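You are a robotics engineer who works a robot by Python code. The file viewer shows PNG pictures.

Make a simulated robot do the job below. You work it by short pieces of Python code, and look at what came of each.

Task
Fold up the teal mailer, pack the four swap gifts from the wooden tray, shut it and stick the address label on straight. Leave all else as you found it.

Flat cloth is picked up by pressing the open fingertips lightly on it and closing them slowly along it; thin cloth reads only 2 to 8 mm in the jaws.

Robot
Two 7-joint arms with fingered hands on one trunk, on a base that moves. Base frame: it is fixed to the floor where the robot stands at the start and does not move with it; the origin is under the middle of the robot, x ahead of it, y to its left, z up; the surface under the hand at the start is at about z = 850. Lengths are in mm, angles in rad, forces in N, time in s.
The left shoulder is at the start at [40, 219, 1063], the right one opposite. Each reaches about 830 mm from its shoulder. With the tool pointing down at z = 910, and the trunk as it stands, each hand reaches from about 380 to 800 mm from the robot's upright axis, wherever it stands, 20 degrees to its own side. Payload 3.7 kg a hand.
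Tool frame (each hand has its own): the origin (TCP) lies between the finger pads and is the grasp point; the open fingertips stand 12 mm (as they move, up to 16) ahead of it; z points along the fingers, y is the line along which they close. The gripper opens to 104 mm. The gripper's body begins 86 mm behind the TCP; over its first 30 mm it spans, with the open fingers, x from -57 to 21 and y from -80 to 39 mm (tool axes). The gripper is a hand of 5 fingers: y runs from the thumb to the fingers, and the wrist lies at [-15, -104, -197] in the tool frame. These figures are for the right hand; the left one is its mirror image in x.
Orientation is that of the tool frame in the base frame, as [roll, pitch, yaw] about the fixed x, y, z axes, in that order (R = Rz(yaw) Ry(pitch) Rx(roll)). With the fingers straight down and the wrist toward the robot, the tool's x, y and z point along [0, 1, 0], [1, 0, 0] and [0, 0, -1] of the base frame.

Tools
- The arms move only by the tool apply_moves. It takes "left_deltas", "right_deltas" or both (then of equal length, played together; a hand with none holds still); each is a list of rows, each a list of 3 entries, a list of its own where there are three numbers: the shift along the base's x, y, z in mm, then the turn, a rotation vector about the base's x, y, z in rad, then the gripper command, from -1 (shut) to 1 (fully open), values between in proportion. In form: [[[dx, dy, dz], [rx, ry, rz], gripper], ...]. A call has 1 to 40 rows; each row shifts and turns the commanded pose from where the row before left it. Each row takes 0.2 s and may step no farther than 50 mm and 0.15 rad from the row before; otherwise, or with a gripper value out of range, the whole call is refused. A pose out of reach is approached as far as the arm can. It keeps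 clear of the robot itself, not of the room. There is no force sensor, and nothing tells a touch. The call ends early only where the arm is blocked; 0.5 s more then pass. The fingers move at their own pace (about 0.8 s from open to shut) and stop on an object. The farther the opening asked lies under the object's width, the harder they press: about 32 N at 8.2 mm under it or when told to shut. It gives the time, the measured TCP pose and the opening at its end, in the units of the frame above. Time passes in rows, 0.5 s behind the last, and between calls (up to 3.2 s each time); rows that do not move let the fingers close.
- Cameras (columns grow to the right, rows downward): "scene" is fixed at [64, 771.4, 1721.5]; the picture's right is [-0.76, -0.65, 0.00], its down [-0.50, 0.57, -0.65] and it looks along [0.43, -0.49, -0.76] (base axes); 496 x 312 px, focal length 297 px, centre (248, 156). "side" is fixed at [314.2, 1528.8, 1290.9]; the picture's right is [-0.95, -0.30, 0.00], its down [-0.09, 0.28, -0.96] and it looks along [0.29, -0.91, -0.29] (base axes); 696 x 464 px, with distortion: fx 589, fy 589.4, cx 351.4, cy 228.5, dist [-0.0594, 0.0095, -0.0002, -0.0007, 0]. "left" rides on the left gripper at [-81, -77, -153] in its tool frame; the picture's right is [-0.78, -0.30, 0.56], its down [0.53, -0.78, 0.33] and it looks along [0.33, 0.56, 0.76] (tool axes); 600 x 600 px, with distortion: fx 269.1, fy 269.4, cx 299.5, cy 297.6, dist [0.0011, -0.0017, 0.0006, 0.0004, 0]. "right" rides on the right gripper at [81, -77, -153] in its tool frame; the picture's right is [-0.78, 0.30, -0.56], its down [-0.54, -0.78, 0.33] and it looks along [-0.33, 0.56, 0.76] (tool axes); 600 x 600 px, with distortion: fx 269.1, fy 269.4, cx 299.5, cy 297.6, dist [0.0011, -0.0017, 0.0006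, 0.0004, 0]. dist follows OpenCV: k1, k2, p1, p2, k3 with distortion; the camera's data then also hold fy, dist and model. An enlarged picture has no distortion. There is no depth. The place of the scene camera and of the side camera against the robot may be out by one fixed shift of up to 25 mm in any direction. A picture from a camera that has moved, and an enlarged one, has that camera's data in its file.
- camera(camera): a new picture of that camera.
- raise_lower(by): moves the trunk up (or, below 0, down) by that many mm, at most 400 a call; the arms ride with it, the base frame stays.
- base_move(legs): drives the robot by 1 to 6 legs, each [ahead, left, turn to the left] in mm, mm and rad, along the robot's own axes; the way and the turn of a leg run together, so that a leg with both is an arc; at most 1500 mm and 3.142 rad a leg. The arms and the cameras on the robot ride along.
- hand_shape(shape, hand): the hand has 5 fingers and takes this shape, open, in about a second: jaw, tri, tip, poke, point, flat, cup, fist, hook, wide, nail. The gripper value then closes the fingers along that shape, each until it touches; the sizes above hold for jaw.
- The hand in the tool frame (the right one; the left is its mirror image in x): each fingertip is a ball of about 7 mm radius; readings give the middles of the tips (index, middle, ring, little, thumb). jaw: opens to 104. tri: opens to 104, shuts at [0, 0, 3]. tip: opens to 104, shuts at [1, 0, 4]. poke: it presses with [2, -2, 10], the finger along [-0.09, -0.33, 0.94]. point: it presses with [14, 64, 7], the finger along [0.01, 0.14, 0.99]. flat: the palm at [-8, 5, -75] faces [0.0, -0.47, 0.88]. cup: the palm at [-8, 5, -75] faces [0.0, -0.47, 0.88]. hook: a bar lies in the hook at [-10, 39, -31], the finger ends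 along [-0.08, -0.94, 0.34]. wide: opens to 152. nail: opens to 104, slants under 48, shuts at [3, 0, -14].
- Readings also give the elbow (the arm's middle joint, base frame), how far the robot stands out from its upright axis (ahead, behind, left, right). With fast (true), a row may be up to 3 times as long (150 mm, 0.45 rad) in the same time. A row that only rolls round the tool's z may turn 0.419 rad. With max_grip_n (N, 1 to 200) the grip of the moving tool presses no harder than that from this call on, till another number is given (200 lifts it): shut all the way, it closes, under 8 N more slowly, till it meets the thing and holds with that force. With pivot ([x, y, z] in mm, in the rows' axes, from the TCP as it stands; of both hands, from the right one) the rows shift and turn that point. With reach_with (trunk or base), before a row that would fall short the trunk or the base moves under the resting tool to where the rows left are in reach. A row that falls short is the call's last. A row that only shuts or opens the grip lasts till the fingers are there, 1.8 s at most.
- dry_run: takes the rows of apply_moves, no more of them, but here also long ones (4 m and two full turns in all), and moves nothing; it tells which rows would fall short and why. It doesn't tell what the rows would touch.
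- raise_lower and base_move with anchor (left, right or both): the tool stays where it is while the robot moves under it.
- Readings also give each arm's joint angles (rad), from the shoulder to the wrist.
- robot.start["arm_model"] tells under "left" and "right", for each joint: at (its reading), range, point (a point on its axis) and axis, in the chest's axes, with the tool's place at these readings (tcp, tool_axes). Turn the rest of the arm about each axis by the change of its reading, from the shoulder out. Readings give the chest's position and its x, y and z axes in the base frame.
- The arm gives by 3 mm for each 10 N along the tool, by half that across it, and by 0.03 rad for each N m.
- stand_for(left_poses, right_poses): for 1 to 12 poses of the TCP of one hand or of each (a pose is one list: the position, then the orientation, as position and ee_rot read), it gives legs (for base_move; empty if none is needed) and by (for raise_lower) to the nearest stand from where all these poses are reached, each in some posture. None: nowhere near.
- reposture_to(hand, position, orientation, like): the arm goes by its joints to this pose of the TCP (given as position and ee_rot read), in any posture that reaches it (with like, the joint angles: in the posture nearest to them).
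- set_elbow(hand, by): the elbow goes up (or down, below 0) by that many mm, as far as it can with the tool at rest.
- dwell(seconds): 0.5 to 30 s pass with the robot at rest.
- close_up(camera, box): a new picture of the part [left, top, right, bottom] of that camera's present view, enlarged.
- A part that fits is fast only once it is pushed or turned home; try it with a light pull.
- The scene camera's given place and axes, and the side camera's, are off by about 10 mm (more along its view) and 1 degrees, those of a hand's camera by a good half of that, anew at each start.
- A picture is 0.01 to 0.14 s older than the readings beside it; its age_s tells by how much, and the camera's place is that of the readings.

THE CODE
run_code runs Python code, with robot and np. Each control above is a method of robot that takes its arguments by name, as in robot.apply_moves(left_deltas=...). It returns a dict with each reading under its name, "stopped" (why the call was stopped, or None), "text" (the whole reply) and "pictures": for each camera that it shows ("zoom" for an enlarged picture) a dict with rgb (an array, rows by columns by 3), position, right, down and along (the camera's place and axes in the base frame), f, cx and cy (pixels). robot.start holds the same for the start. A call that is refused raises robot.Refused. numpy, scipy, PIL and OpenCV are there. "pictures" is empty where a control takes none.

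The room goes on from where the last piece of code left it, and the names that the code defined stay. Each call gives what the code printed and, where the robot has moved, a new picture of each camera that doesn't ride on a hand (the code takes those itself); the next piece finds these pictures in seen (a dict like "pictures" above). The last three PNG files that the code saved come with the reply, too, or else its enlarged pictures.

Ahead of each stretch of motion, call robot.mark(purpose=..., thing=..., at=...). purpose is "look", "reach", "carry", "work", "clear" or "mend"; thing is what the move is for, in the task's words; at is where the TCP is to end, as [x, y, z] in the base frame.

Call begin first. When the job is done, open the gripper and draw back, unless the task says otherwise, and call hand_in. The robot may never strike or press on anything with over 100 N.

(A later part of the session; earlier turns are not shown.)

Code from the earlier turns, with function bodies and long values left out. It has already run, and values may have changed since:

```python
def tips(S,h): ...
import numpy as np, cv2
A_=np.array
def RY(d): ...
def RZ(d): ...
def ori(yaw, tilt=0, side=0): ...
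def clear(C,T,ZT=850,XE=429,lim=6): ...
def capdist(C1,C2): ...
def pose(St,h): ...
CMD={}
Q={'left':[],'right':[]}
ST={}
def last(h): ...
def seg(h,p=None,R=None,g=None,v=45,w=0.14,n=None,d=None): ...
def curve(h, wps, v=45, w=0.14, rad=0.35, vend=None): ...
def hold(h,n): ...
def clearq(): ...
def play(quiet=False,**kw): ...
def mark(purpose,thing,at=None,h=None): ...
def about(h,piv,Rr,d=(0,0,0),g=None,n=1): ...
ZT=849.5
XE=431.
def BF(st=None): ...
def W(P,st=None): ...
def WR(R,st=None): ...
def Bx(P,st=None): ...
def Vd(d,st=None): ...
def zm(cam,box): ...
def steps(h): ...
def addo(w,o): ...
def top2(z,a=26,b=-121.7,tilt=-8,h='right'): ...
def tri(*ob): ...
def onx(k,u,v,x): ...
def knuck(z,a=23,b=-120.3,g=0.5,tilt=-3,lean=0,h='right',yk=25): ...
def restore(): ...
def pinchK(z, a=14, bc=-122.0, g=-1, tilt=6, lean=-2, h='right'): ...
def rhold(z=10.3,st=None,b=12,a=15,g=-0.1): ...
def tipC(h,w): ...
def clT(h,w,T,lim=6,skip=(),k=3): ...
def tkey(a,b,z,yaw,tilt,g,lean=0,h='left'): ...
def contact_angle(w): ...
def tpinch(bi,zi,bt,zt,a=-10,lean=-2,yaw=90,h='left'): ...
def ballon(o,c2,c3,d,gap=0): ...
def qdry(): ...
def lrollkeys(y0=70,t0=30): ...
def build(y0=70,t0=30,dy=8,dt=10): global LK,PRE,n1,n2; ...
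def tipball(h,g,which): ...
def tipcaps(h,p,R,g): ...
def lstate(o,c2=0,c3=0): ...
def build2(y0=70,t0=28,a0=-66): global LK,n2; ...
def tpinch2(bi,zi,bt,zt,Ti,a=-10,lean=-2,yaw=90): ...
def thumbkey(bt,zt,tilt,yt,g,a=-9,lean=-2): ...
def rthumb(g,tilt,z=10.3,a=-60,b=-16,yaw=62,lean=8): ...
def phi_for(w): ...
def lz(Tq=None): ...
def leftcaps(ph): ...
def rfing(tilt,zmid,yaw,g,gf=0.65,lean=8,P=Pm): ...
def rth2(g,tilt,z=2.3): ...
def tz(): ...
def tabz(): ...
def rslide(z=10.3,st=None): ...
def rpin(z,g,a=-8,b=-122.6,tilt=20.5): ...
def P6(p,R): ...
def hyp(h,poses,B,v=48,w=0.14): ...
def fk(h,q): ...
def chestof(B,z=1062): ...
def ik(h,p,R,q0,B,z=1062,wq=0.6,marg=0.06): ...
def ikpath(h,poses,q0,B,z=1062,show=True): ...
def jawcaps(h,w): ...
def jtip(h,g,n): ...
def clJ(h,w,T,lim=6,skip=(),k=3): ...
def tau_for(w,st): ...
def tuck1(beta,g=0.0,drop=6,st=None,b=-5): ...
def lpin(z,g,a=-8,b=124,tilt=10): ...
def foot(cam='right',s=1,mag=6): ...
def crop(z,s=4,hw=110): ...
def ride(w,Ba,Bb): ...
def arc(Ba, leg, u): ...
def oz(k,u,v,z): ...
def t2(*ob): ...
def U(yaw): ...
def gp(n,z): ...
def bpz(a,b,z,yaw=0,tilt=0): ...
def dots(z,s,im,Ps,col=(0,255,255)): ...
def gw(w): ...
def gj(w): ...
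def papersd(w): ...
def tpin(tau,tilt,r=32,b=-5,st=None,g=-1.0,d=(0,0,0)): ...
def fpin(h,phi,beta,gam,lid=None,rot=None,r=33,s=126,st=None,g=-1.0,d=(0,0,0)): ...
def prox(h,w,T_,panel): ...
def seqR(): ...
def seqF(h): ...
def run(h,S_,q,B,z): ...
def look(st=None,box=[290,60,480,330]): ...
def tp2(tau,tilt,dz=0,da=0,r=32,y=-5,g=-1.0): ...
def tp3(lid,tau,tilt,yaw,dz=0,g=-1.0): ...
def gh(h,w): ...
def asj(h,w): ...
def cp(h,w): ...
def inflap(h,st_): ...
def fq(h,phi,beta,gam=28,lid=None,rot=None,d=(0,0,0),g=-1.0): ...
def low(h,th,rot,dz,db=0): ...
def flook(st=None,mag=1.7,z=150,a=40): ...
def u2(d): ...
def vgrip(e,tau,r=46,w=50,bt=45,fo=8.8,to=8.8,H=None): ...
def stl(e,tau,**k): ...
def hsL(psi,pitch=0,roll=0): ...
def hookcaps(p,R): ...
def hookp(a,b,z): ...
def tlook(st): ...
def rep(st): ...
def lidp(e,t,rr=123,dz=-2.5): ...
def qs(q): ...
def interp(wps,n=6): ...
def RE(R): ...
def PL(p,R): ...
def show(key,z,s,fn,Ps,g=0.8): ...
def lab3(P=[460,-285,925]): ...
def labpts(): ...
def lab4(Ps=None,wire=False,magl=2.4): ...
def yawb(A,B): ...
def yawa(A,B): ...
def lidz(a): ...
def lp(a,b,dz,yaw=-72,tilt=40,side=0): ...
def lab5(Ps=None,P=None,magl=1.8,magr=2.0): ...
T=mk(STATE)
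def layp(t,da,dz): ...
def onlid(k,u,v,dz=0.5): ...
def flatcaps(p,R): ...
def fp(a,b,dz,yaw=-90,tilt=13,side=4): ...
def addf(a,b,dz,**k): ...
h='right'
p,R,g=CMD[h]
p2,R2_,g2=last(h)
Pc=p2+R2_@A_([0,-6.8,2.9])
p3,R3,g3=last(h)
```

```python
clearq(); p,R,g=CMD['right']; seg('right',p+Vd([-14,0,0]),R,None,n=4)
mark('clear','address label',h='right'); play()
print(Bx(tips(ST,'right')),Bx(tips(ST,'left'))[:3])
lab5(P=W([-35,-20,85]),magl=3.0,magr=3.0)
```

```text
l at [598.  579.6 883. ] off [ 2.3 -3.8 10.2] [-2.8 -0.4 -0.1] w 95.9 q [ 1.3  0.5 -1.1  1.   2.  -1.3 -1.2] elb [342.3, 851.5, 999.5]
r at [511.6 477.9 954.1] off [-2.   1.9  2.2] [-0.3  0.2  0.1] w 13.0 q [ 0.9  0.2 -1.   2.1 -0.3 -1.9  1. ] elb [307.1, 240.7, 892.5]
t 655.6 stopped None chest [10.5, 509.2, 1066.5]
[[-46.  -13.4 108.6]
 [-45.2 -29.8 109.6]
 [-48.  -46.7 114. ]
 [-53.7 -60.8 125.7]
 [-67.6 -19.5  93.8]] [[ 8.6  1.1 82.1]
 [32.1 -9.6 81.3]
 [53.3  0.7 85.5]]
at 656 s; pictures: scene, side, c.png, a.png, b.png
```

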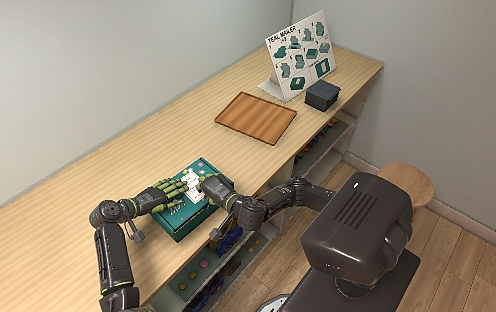

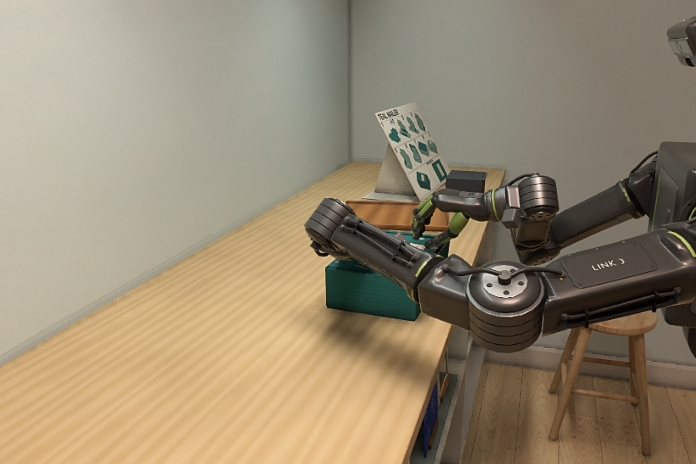

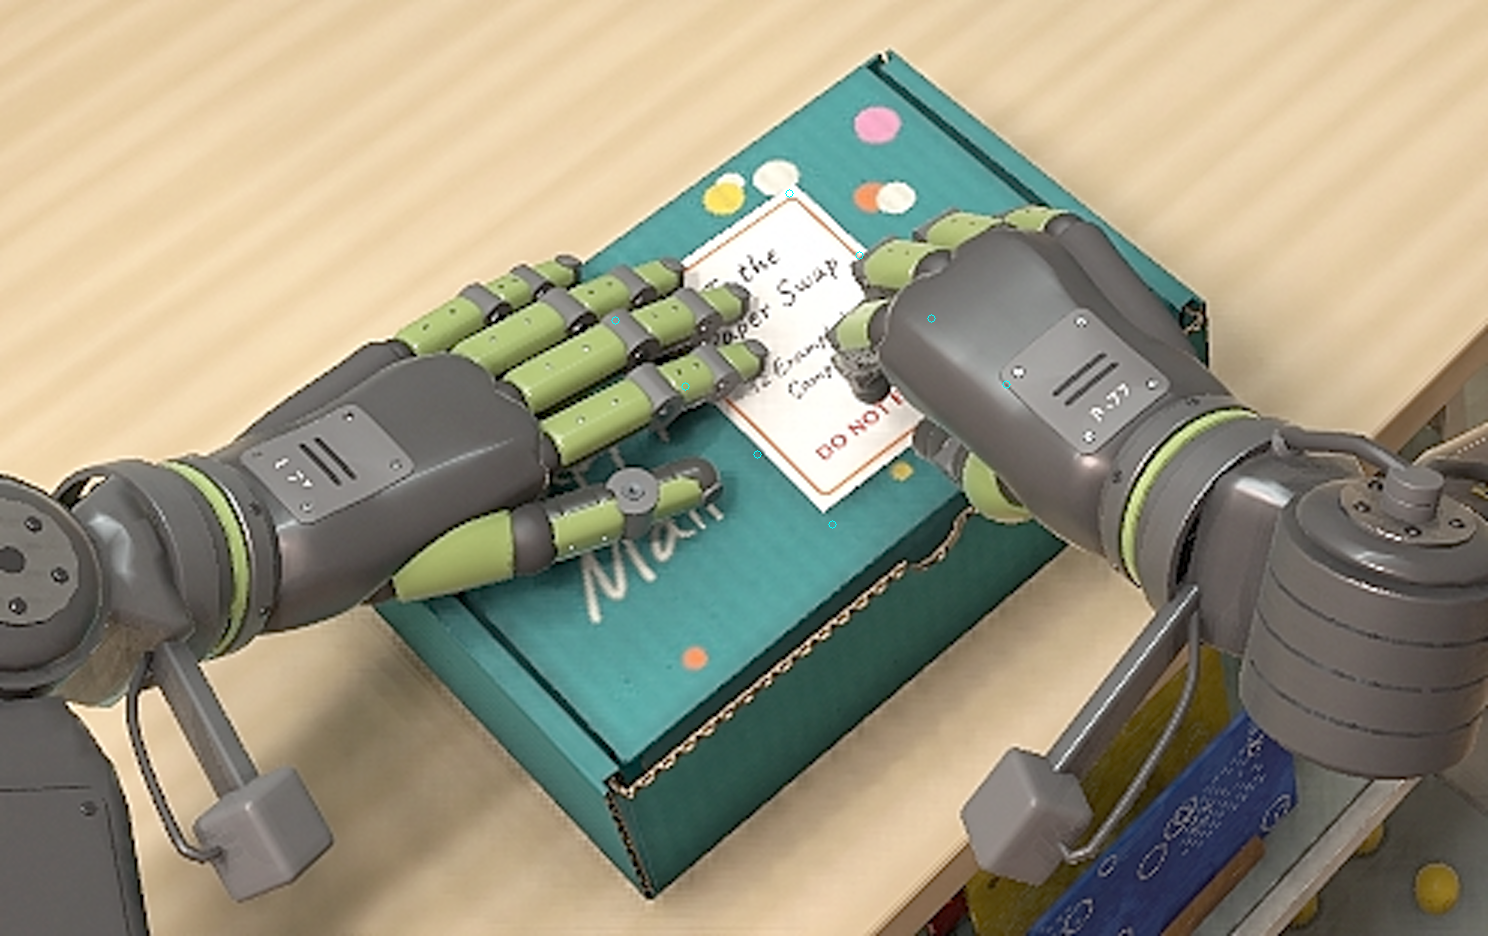

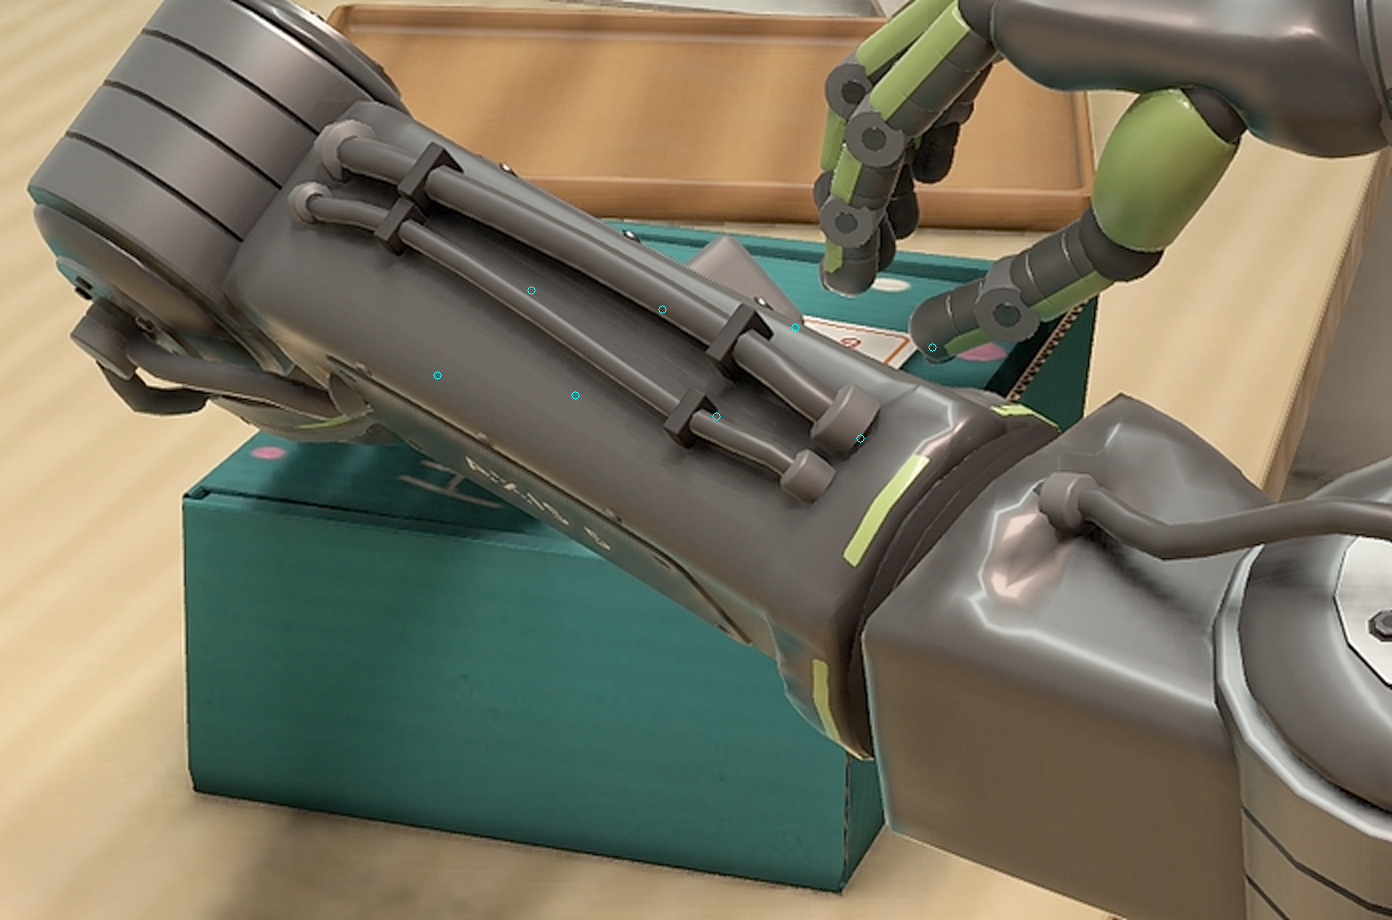

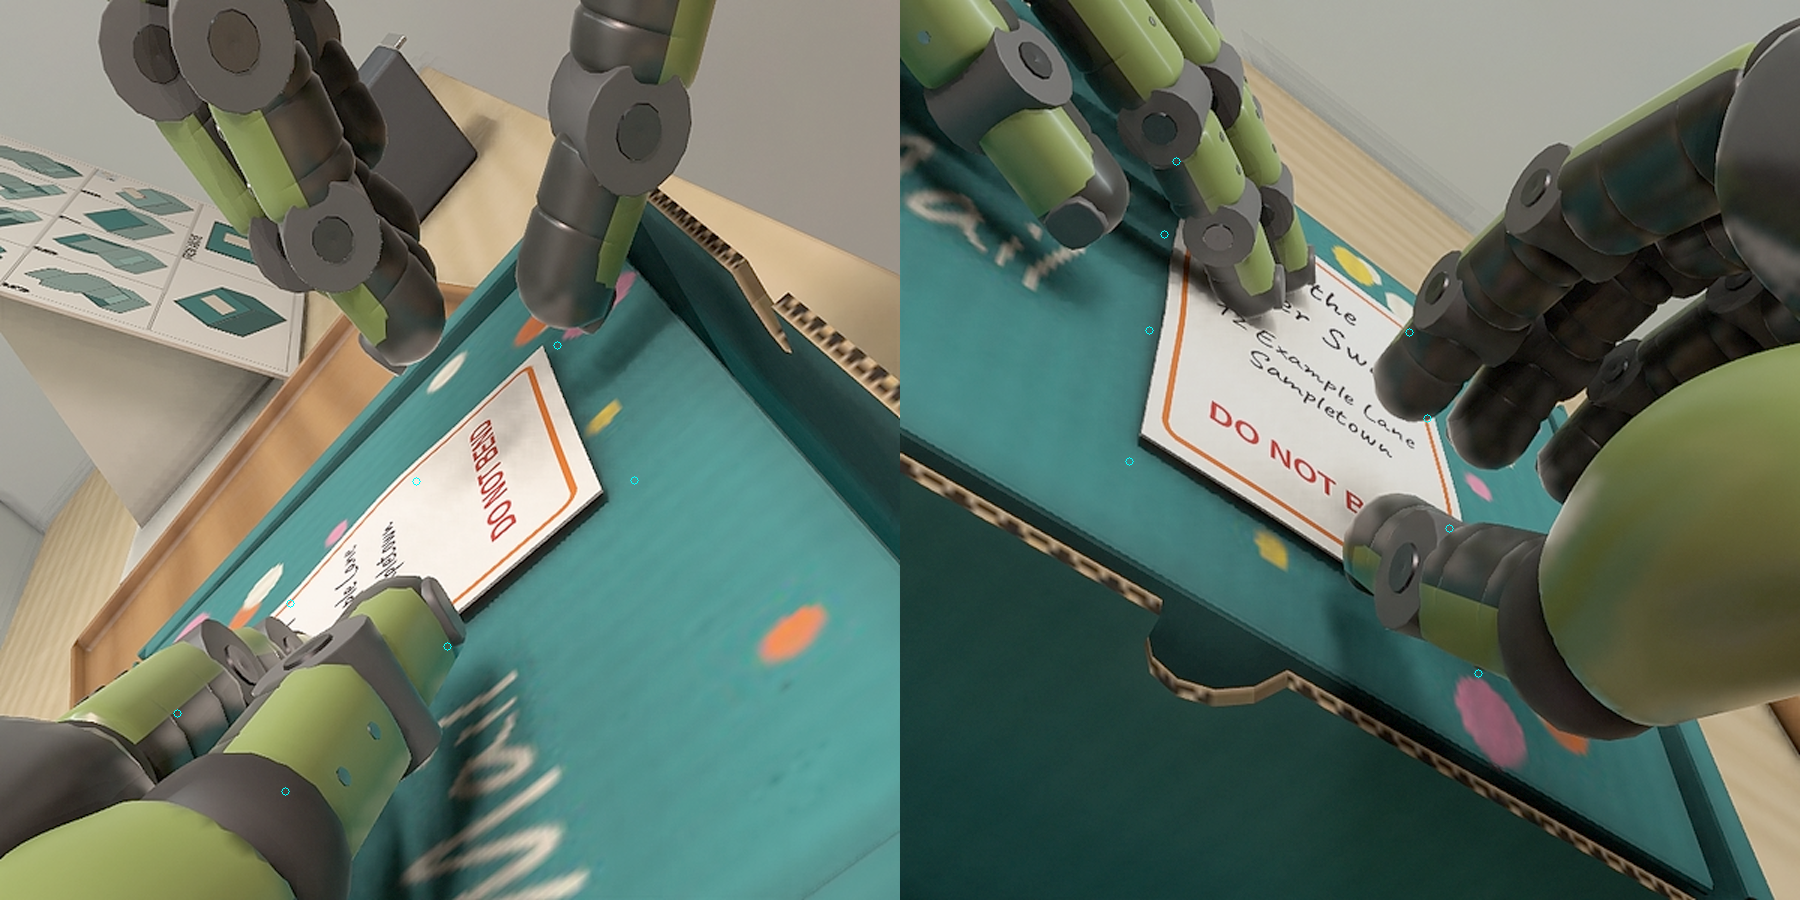

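```python
clearq(); p,R,g=CMD['right']
curve('right',[(p+Vd([-14,-12,26]),R,gw(30)),(W([-95,-110,165]),WR(ori(0,42)),gw(70)),(W([-110,-190,180]),WR(ori(0,45)),gw(100))],v=32,w=0.1,vend=15)
for a,b,dz in [(30,-8,-7),(30,-8,4),(20,-8,10),(-2,-7,11),(-21,-6,8),(-23,-6,2),(-23,-6,-4),(-23,-6,-10),(-23,-6,-14)]: addf(a,b,dz,tilt=12)
hold('left',2)
for a,b,dz in [(-23,-6,-5),(-23,-7,5),(-23,-27,9),(-23,-46,6),(-23,-47,-1),(-23,-47,-8),(-23,-47,-14)]: addf(a,b,dz,tilt=12)
hold('left',2)
n=len(Q['left']); RQ=Q['right']+[Q['right'][-1]]*(n-len(Q['right']))
print(steps('left'),steps('right'),qdry(),min(capdist(flatcaps(l[0],l[1]),jawcaps('right',asj('right',r_)))[0] for l,r_ in zip(Q['left'],RQ)))
w_=fp(-23,-47,-7,tilt=12); print([(round(float(a),1),b_,c) for a,b_,c in clear(flatcaps(w_[0],w_[1]),T,ZT,XE,lim=12) if b_ not in('index','middle','ring')])
print(min(clJ('right',asj('right',w_),T,lim=40,k=1) or [(99,)] for w_ in Q['right']))
```

```text
(np.float64(22.025467239835237), np.float64(0.017453292519943306)) (np.float64(30.86554310829139), np.float64(0.03688399979178322)) right hand would fall short: row 5, 6, 7 (row 5: joint 4 at its end (1 is at the shoulder); short by 21.0 mm and 0.017 rad; the last pose is in reach with the trunk moved 70.5
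[(3.6, 'little', 'lid'), (4.4, 'middleP', 'lid'), (5.0, 'indexP', 'lid'), (5.0, 'thumb', 'front'), (5.5, 'ringP', 'lid'), (5.8, 'thumb', 'lid'), (7.2, 'thumb', 'tuck'), (9.8, 'littleP', 'lid')]
[(27.2, 'thumb', 'front')]
at 656 s; pictures: scene, side
```

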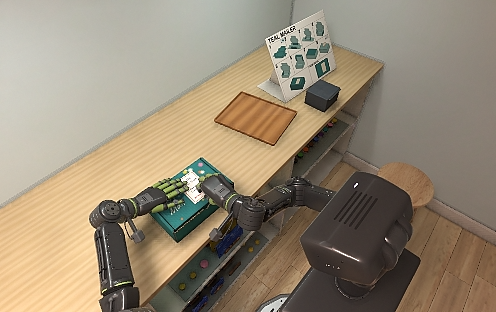

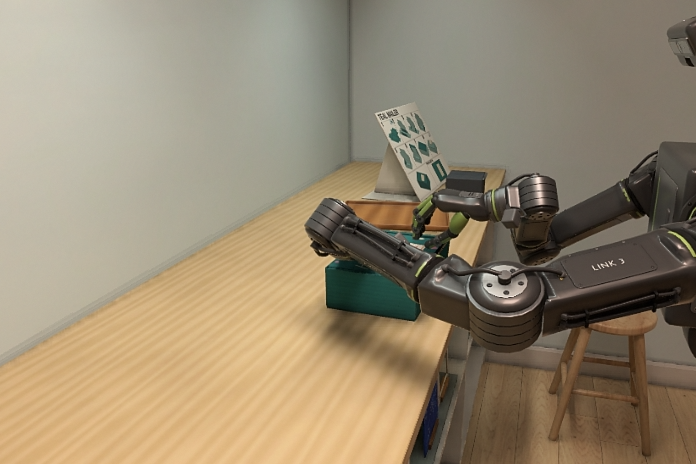

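```python
Q['right']=[]; p,R,g=CMD['right']
curve('right',[(p+Vd([-8,-12,28]),R,gw(30)),(W([-60,-110,175]),WR(ori(0,34)),gw(70)),(W([-50,-205,195]),WR(ori(0,32)),gw(100))],v=32,w=0.1,vend=15)
RQ=Q['right']+[Q['right'][-1]]*(n-len(Q['right'])); d=qdry()
cd=min(capdist(flatcaps(l[0],l[1]),jawcaps('right',asj('right',r_)))[0] for l,r_ in zip(Q['left'],RQ)); print(d,cd,steps('right'))
if 'every' in d and cd>15:
    mark('work','address label',h='left'); play()
    print(Bx(tips(ST,'left')))
    lab5(Ps=[],P=W([0,-25,80]),magl=2.4,magr=2.4)
```

```text
every row is in reach 66.5 (np.float64(28.843529118118898), np.float64(0.02461821172350276))
l at [540.1 547.3 882.1] off [-0.6 -0.8  6.1] [-1.7 -0.2  0. ] w 0.1 q [ 1.3  0.6 -1.1  1.4  1.9 -1.2 -1. ] elb [326.8, 876.5, 990.5]
r at [ 509.5  294.9 1044.2] off [ 0.2  2.9 -0.3] [-0.2  0.1  0. ] w 97.7 q [ 1.   0.6 -0.4  2.3  0.4 -1.8  0.7] elb [274.4, 114.6, 925.0]
t 660.1 stopped None chest [11.9, 510.0, 1062.3]
[[-46.7 -37.4  80.1]
 [-23.2 -48.6  80.7]
 [ -2.4 -36.8  82.3]
 [ 18.9 -12.4  88.6]
 [-76.4   7.2  88.9]]
at 660 s; pictures: scene, side, c.png, a.png, b.png
```

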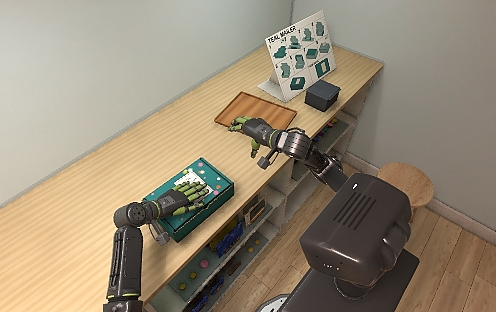

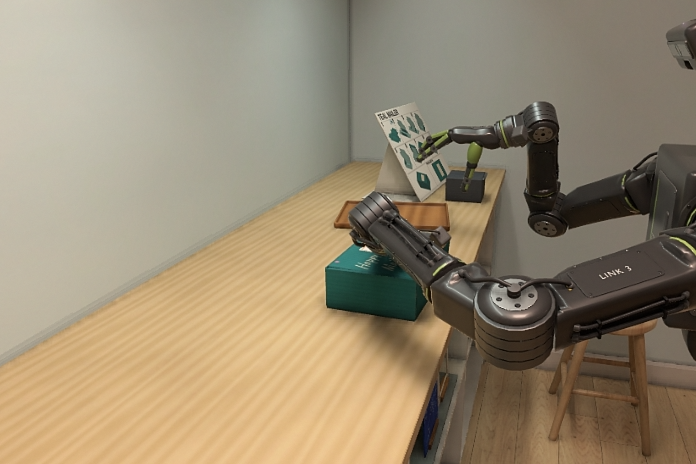

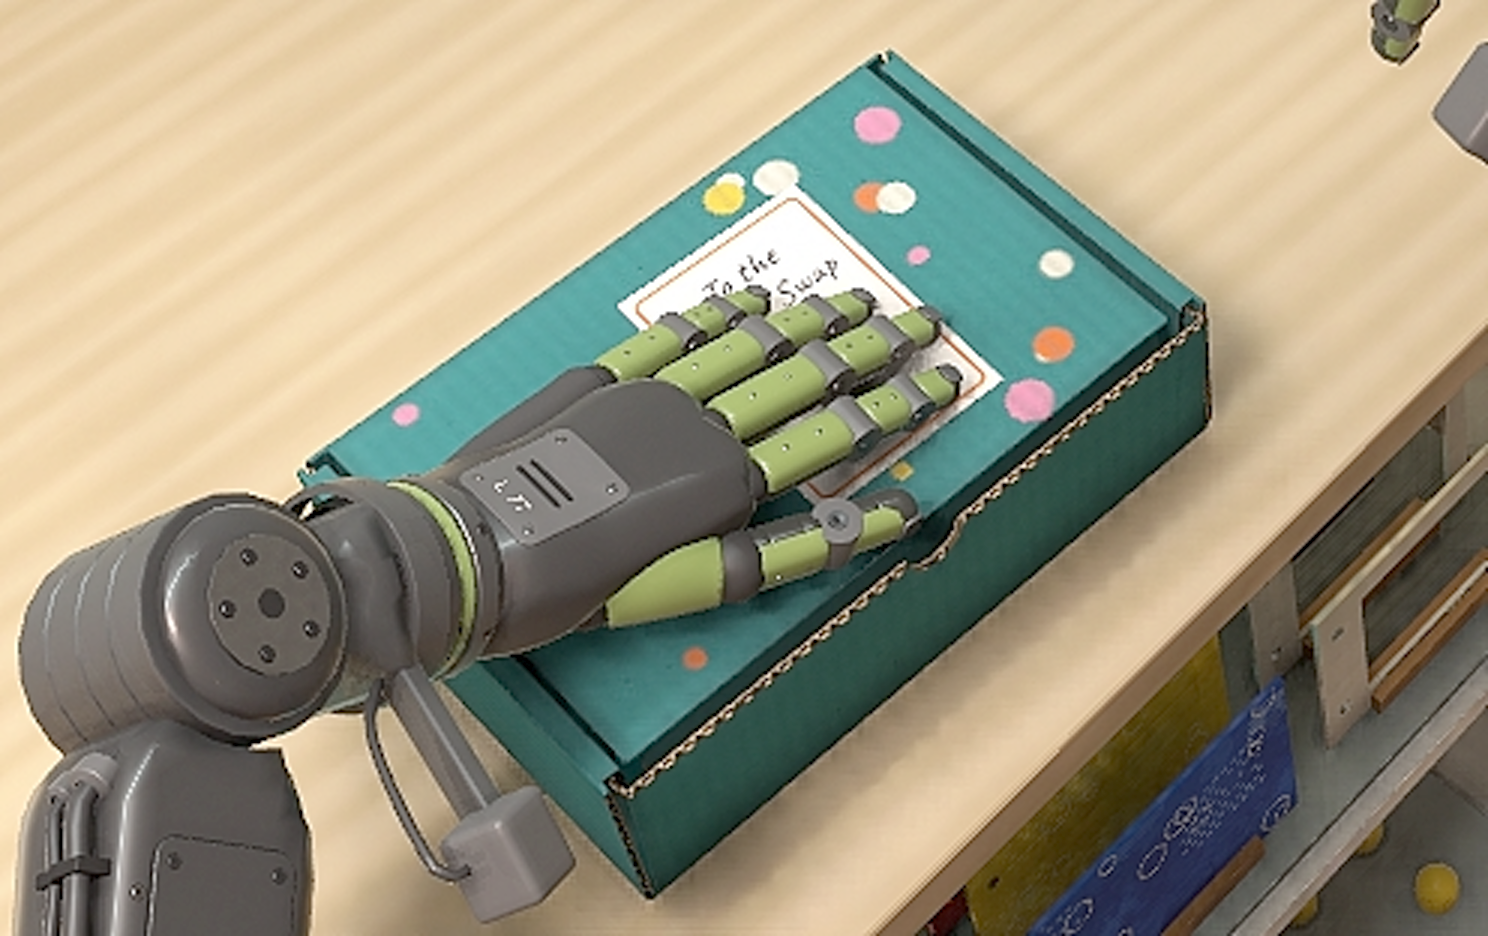

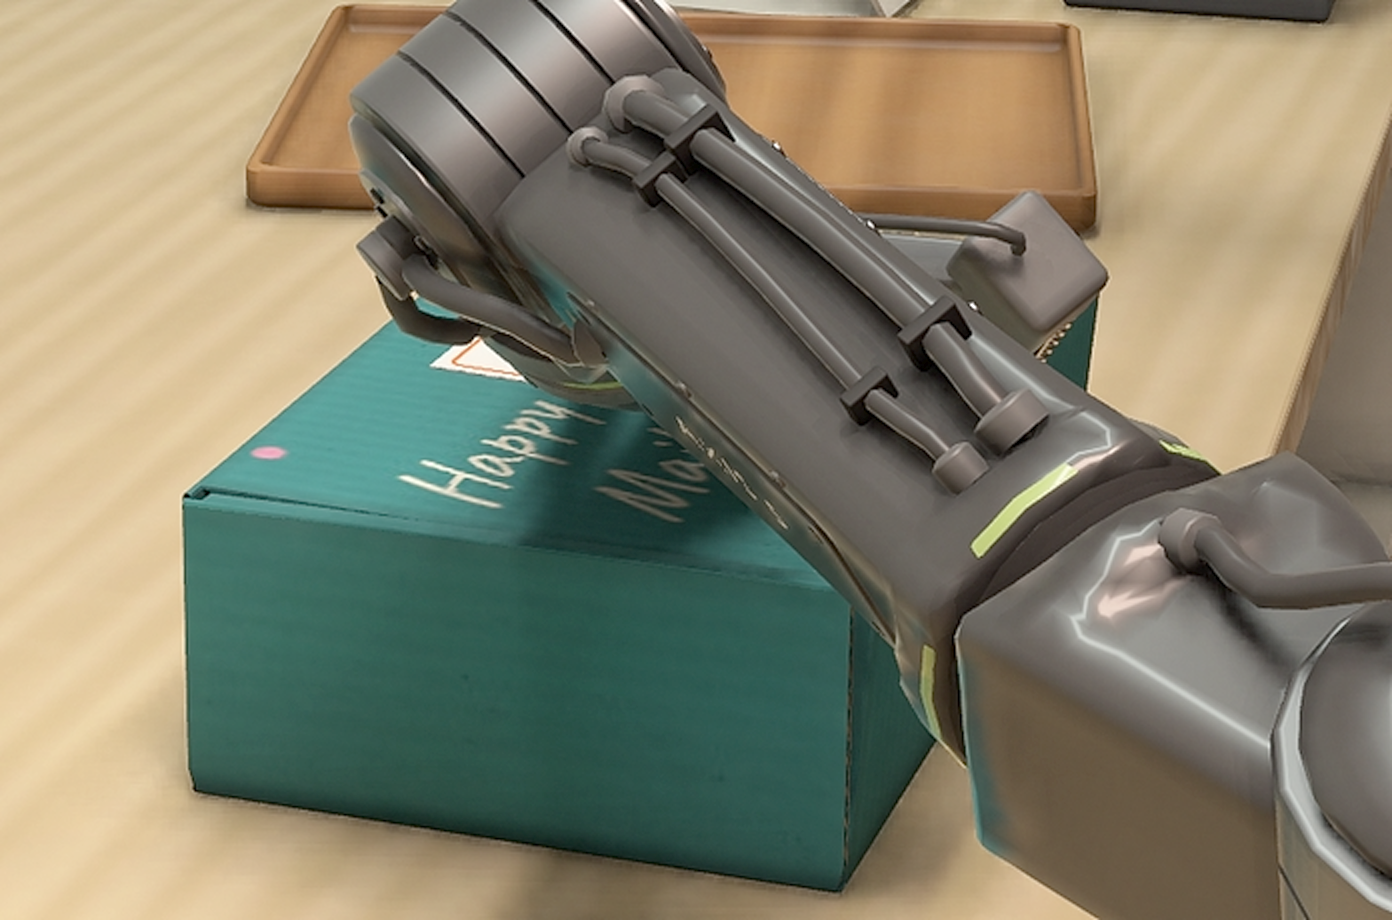

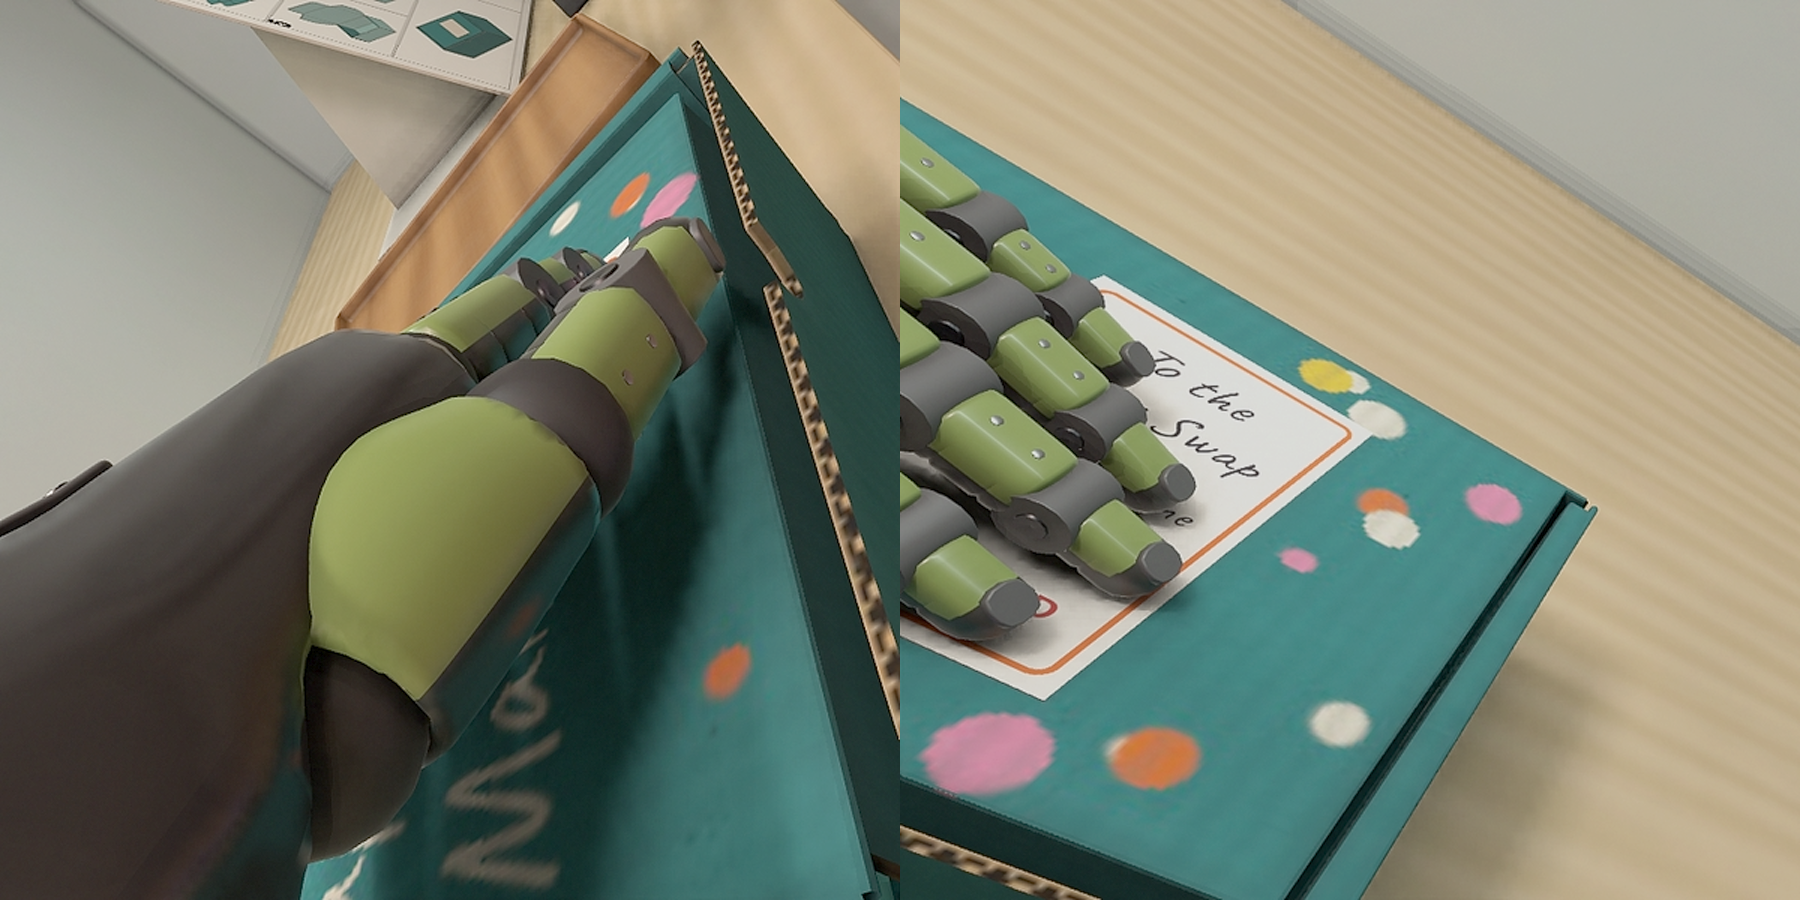

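```python
clearq()
for a,b,dz in [(-23,-47,-5),(-22,-47,5),(3,-51,10),(27,-55,6),(28,-55,-1),(28,-55,-8),(28,-55,-15)]: addf(a,b,dz,tilt=12)
hold('left',2)
for a,b,dz in [(28,-55,-6),(27,-54,5),(2,-42,10),(-22,-30,6),(-23,-29,-1),(-23,-29,-8),(-23,-29,-14)]: addf(a,b,dz,tilt=12)
hold('left',2)
d=qdry(); print(d,steps('left'))
if 'every' in d:
    mark('work','address label',h='left'); play()
    clearq(); addf(-23,-29,-3,tilt=12)
    curve('left',[fp(-24,-24,22,tilt=12),fp(-50,70,75,yaw=-75,tilt=16,side=0),fp(-95,175,115,yaw=-58,tilt=20,side=0)],v=34,w=0.1,vend=14)
    d=qdry(); print(d,steps('left'))
    if 'every' in d: mark('clear','teal mailer',h='left'); play()
    lab5(Ps=[],P=W([0,-20,80]),magl=3.0,magr=2.4)
```

```text
every row is in reach (np.float64(28.05603837746142), np.float64(0.0))
l at [542.1 564.7 881.9] off [ 0.4 -1.3  5.9] [-1.5 -0.2  0. ] w 0.1 q [ 1.3  0.6 -1.1  1.4  1.9 -1.2 -1. ] elb [322.0, 888.6, 995.0]
r at [ 509.7  295.  1044.1] off [ 0.4  3.  -0.4] [-0.2  0.1  0. ] w 97.7 q [ 1.   0.6 -0.4  2.3  0.4 -1.8  0.7] elb [272.1, 117.2, 925.6]
t 664.2 stopped None chest [12.1, 510.1, 1062.8]
every row is in reach (np.float64(33.618238741055855), np.float64(0.08868958484354174))
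l at [431.6 749.2 992.2] off [ 1.1 -0.7  2.1] [ 0.1 -0.3 -0. ] w 0.1 q [ 1.2  1.4 -0.9  2.   2.1 -1.  -0.6] elb [118.4, 1035.6, 1057.0]
r at [ 509.   294.7 1045. ] off [-0.3  2.7  0.5] [-0.2  0.1  0. ] w 97.7 q [ 1.   0.6 -0.4  2.3  0.4 -1.8  0.7] elb [274.7, 114.0, 923.7]
t 666.5 stopped None chest [12.8, 510.5, 1064.7]
at 666 s; pictures: scene, side, c.png, a.png, b.png
```

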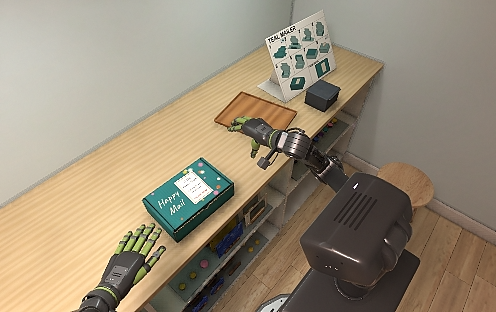

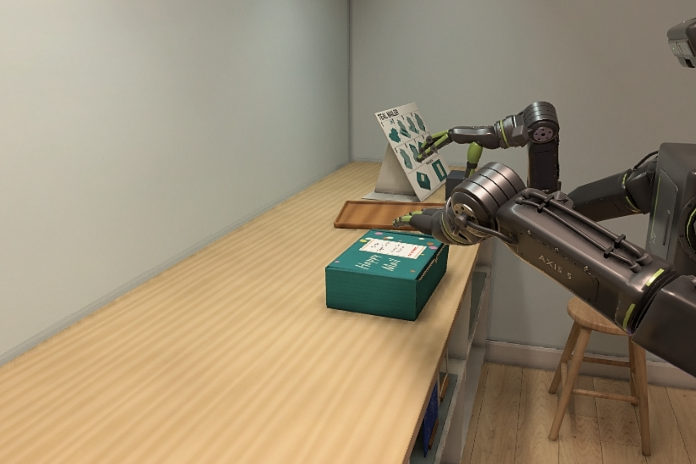

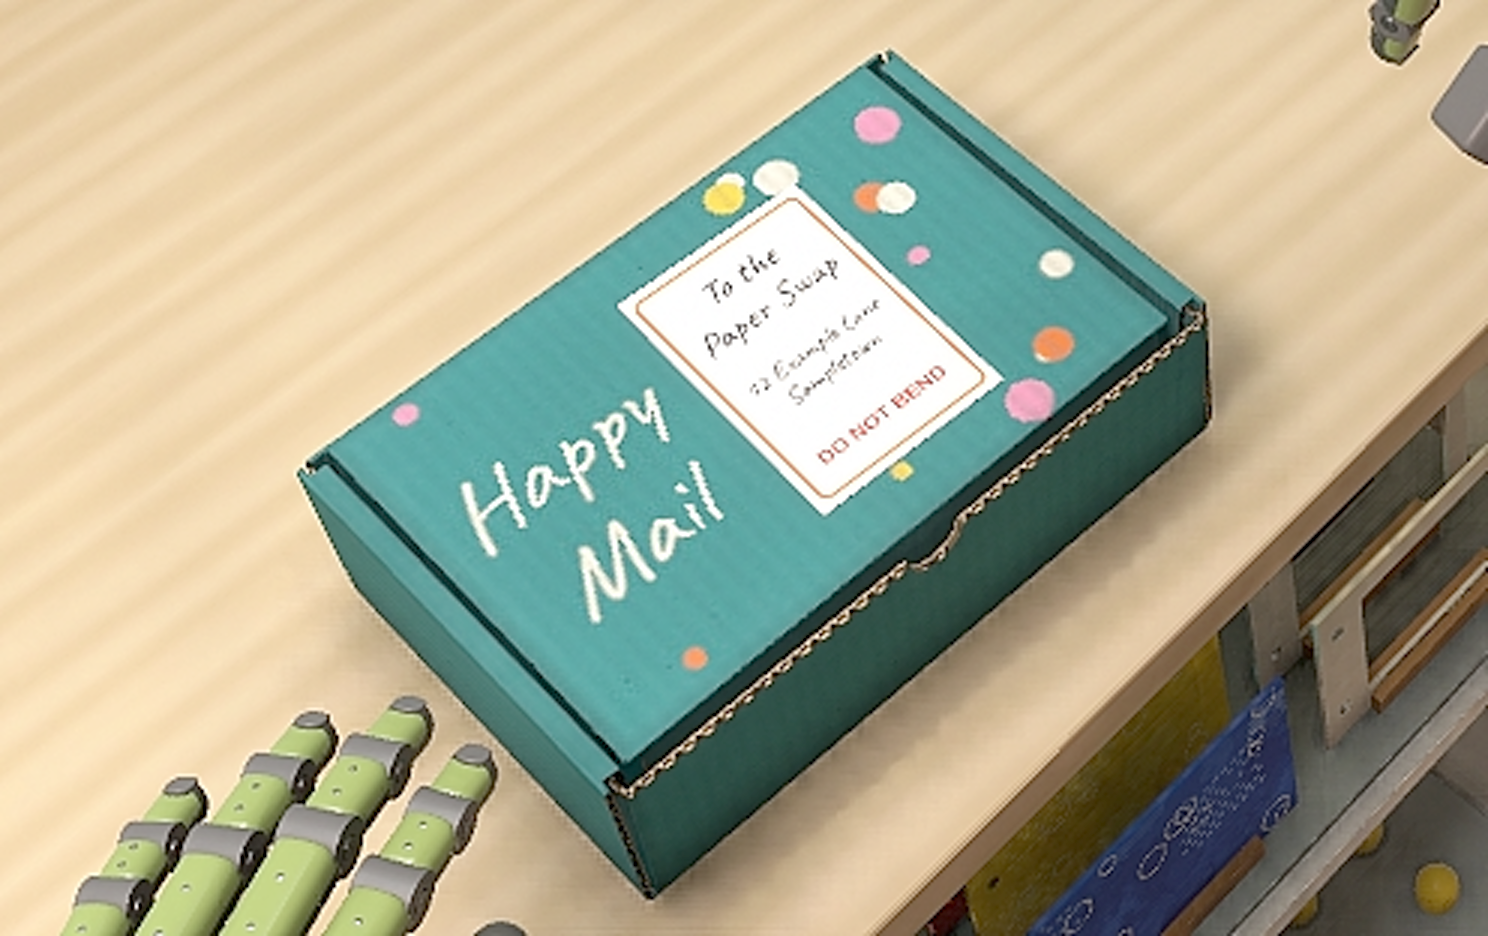

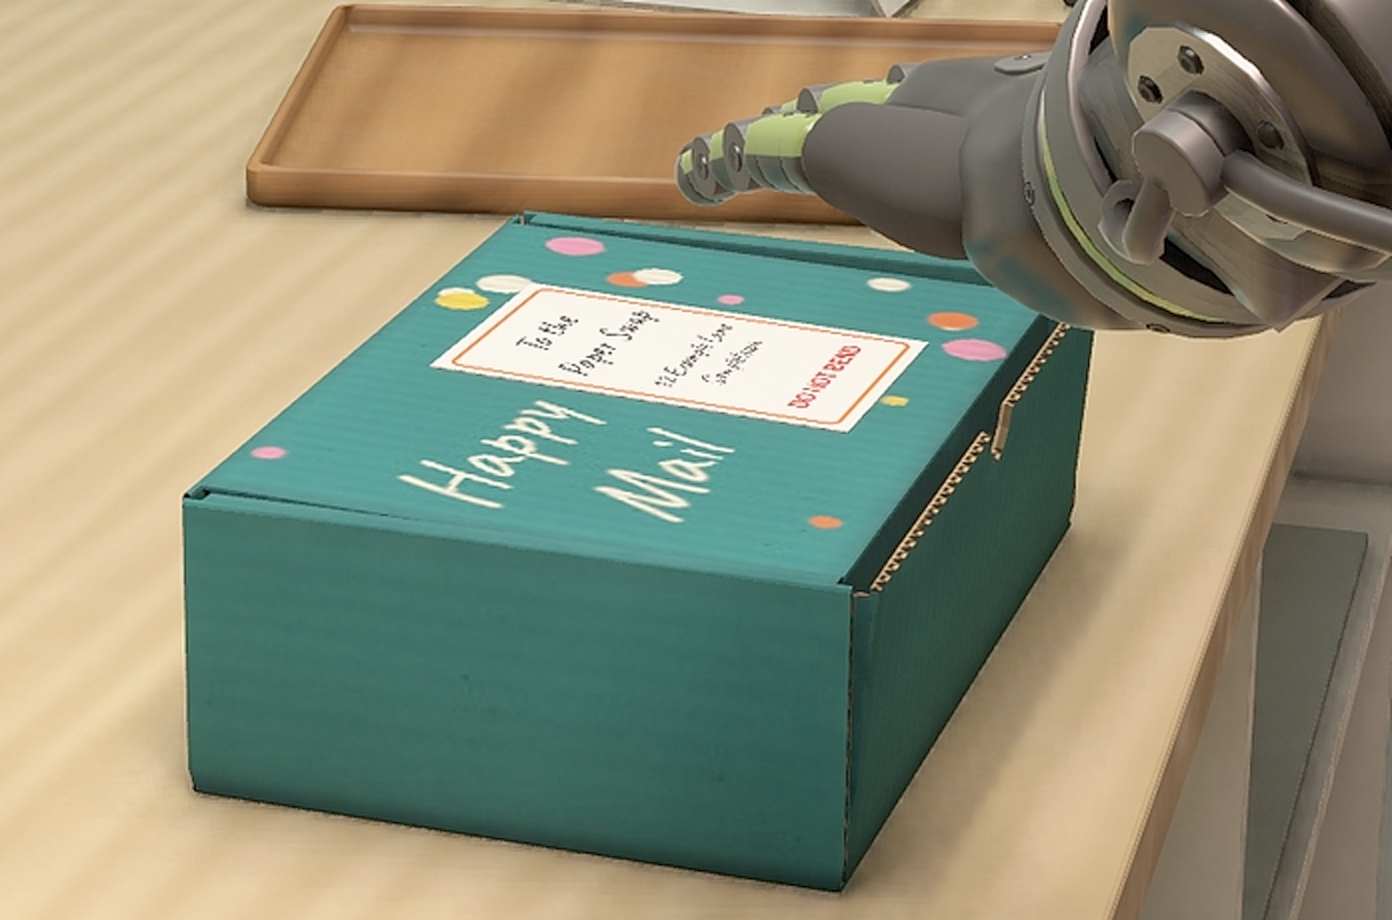

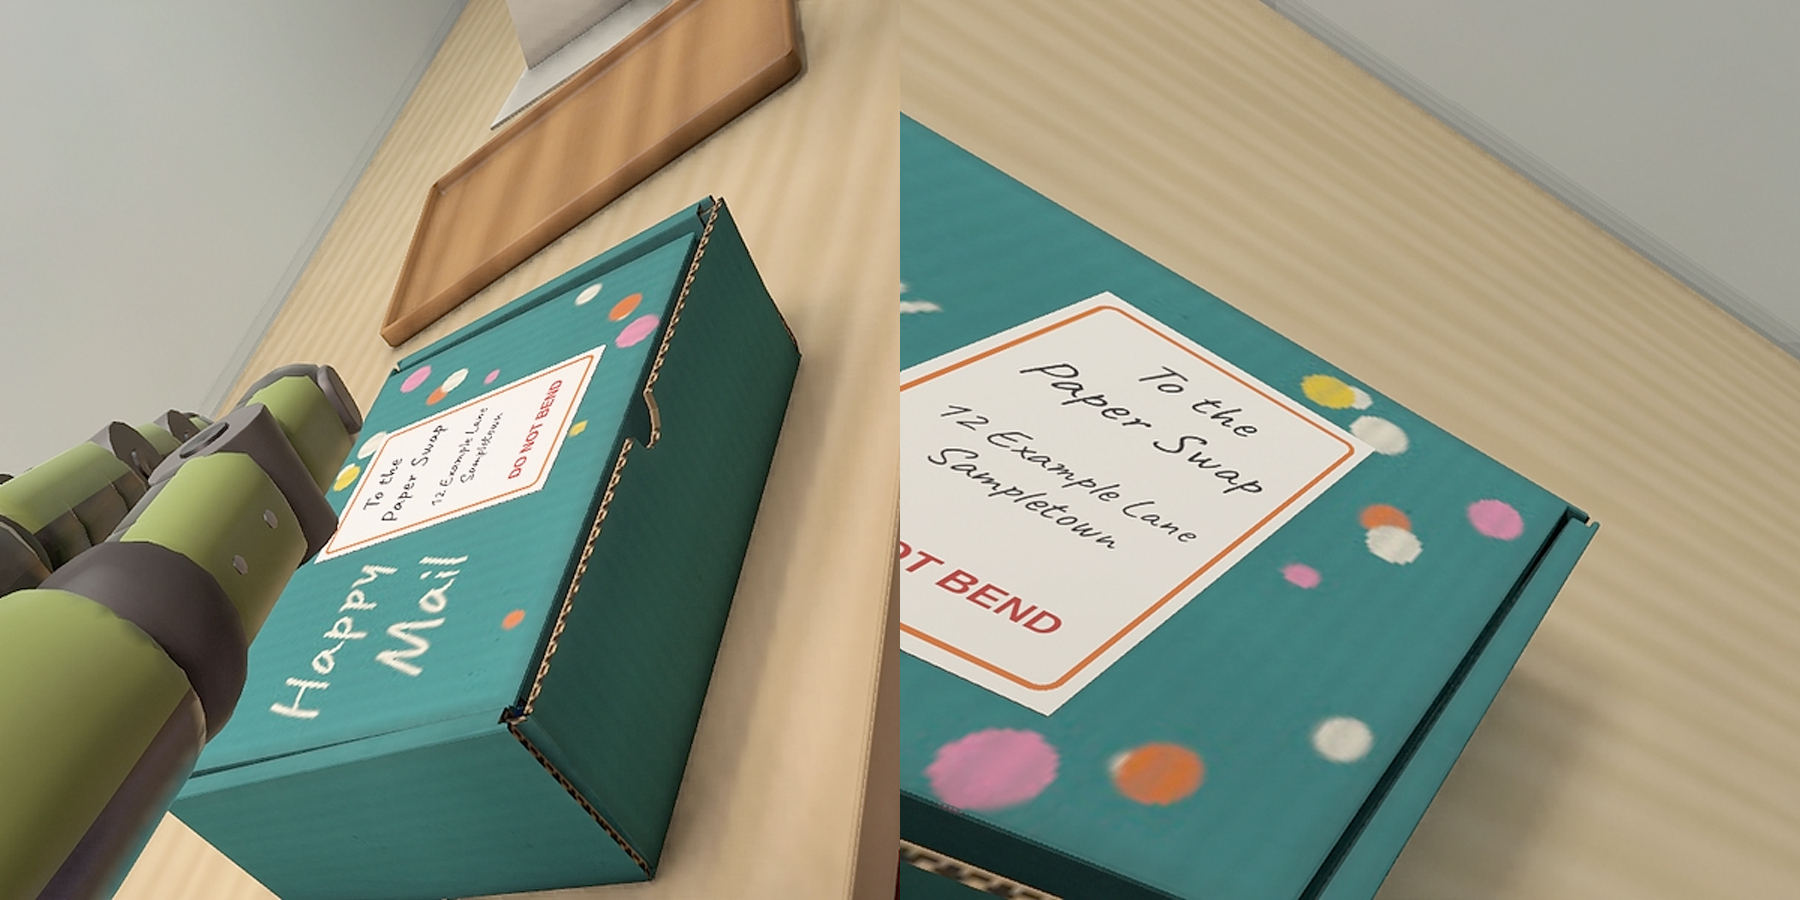

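```python
from PIL import Image
a=robot.camera(camera="scene")['pictures']['scene']
b=robot.camera(camera="side")['pictures']['side']
Image.fromarray(np.asarray(a['rgb']).astype('uint8')).resize((992,624),Image.LANCZOS).save('fin_scene.png')
Image.fromarray(np.asarray(b['rgb']).astype('uint8')).save('fin_side.png')
s=robot.start['pictures']['scene']
Image.fromarray(np.asarray(s['rgb']).astype('uint8')).resize((992,624),Image.LANCZOS).save('start_scene.png')
print('ok')
```

```text
ok
at 666 s; pictures: fin_scene.png, fin_side.png, start_scene.png
```

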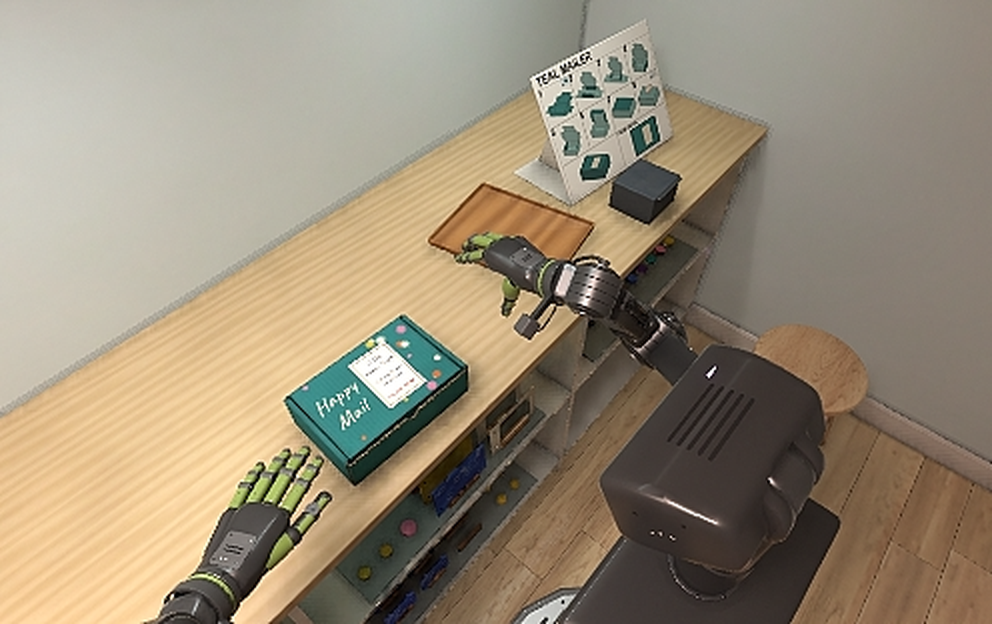

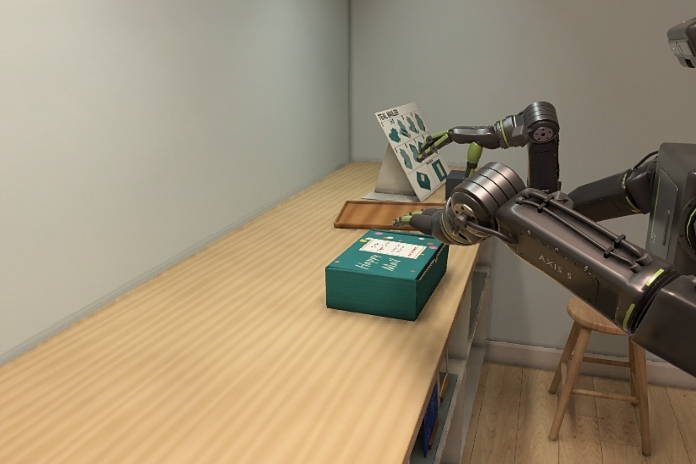

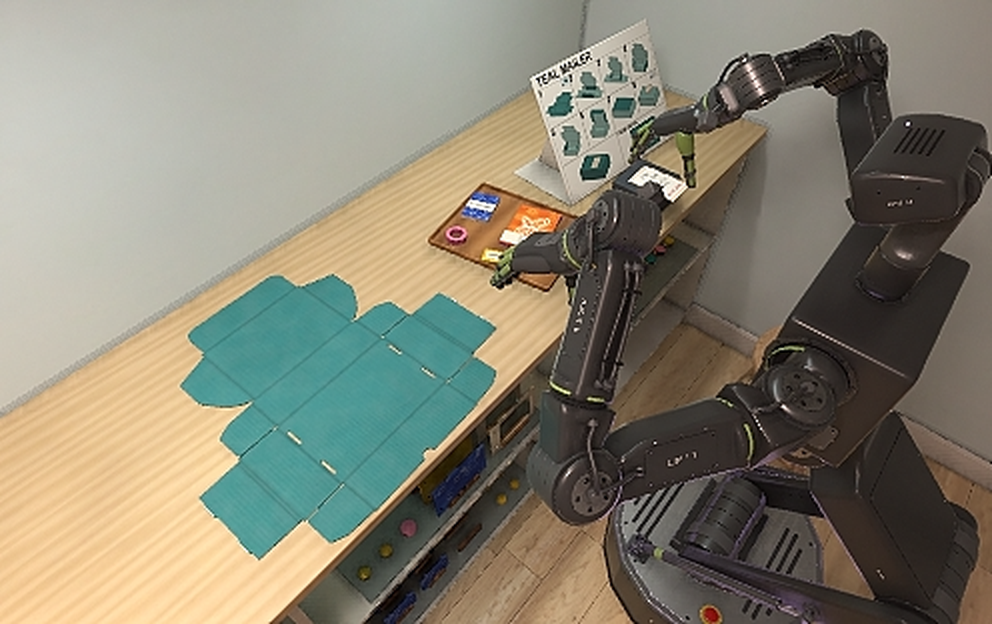

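Request:
hand_in()

```text
Handed in.
```

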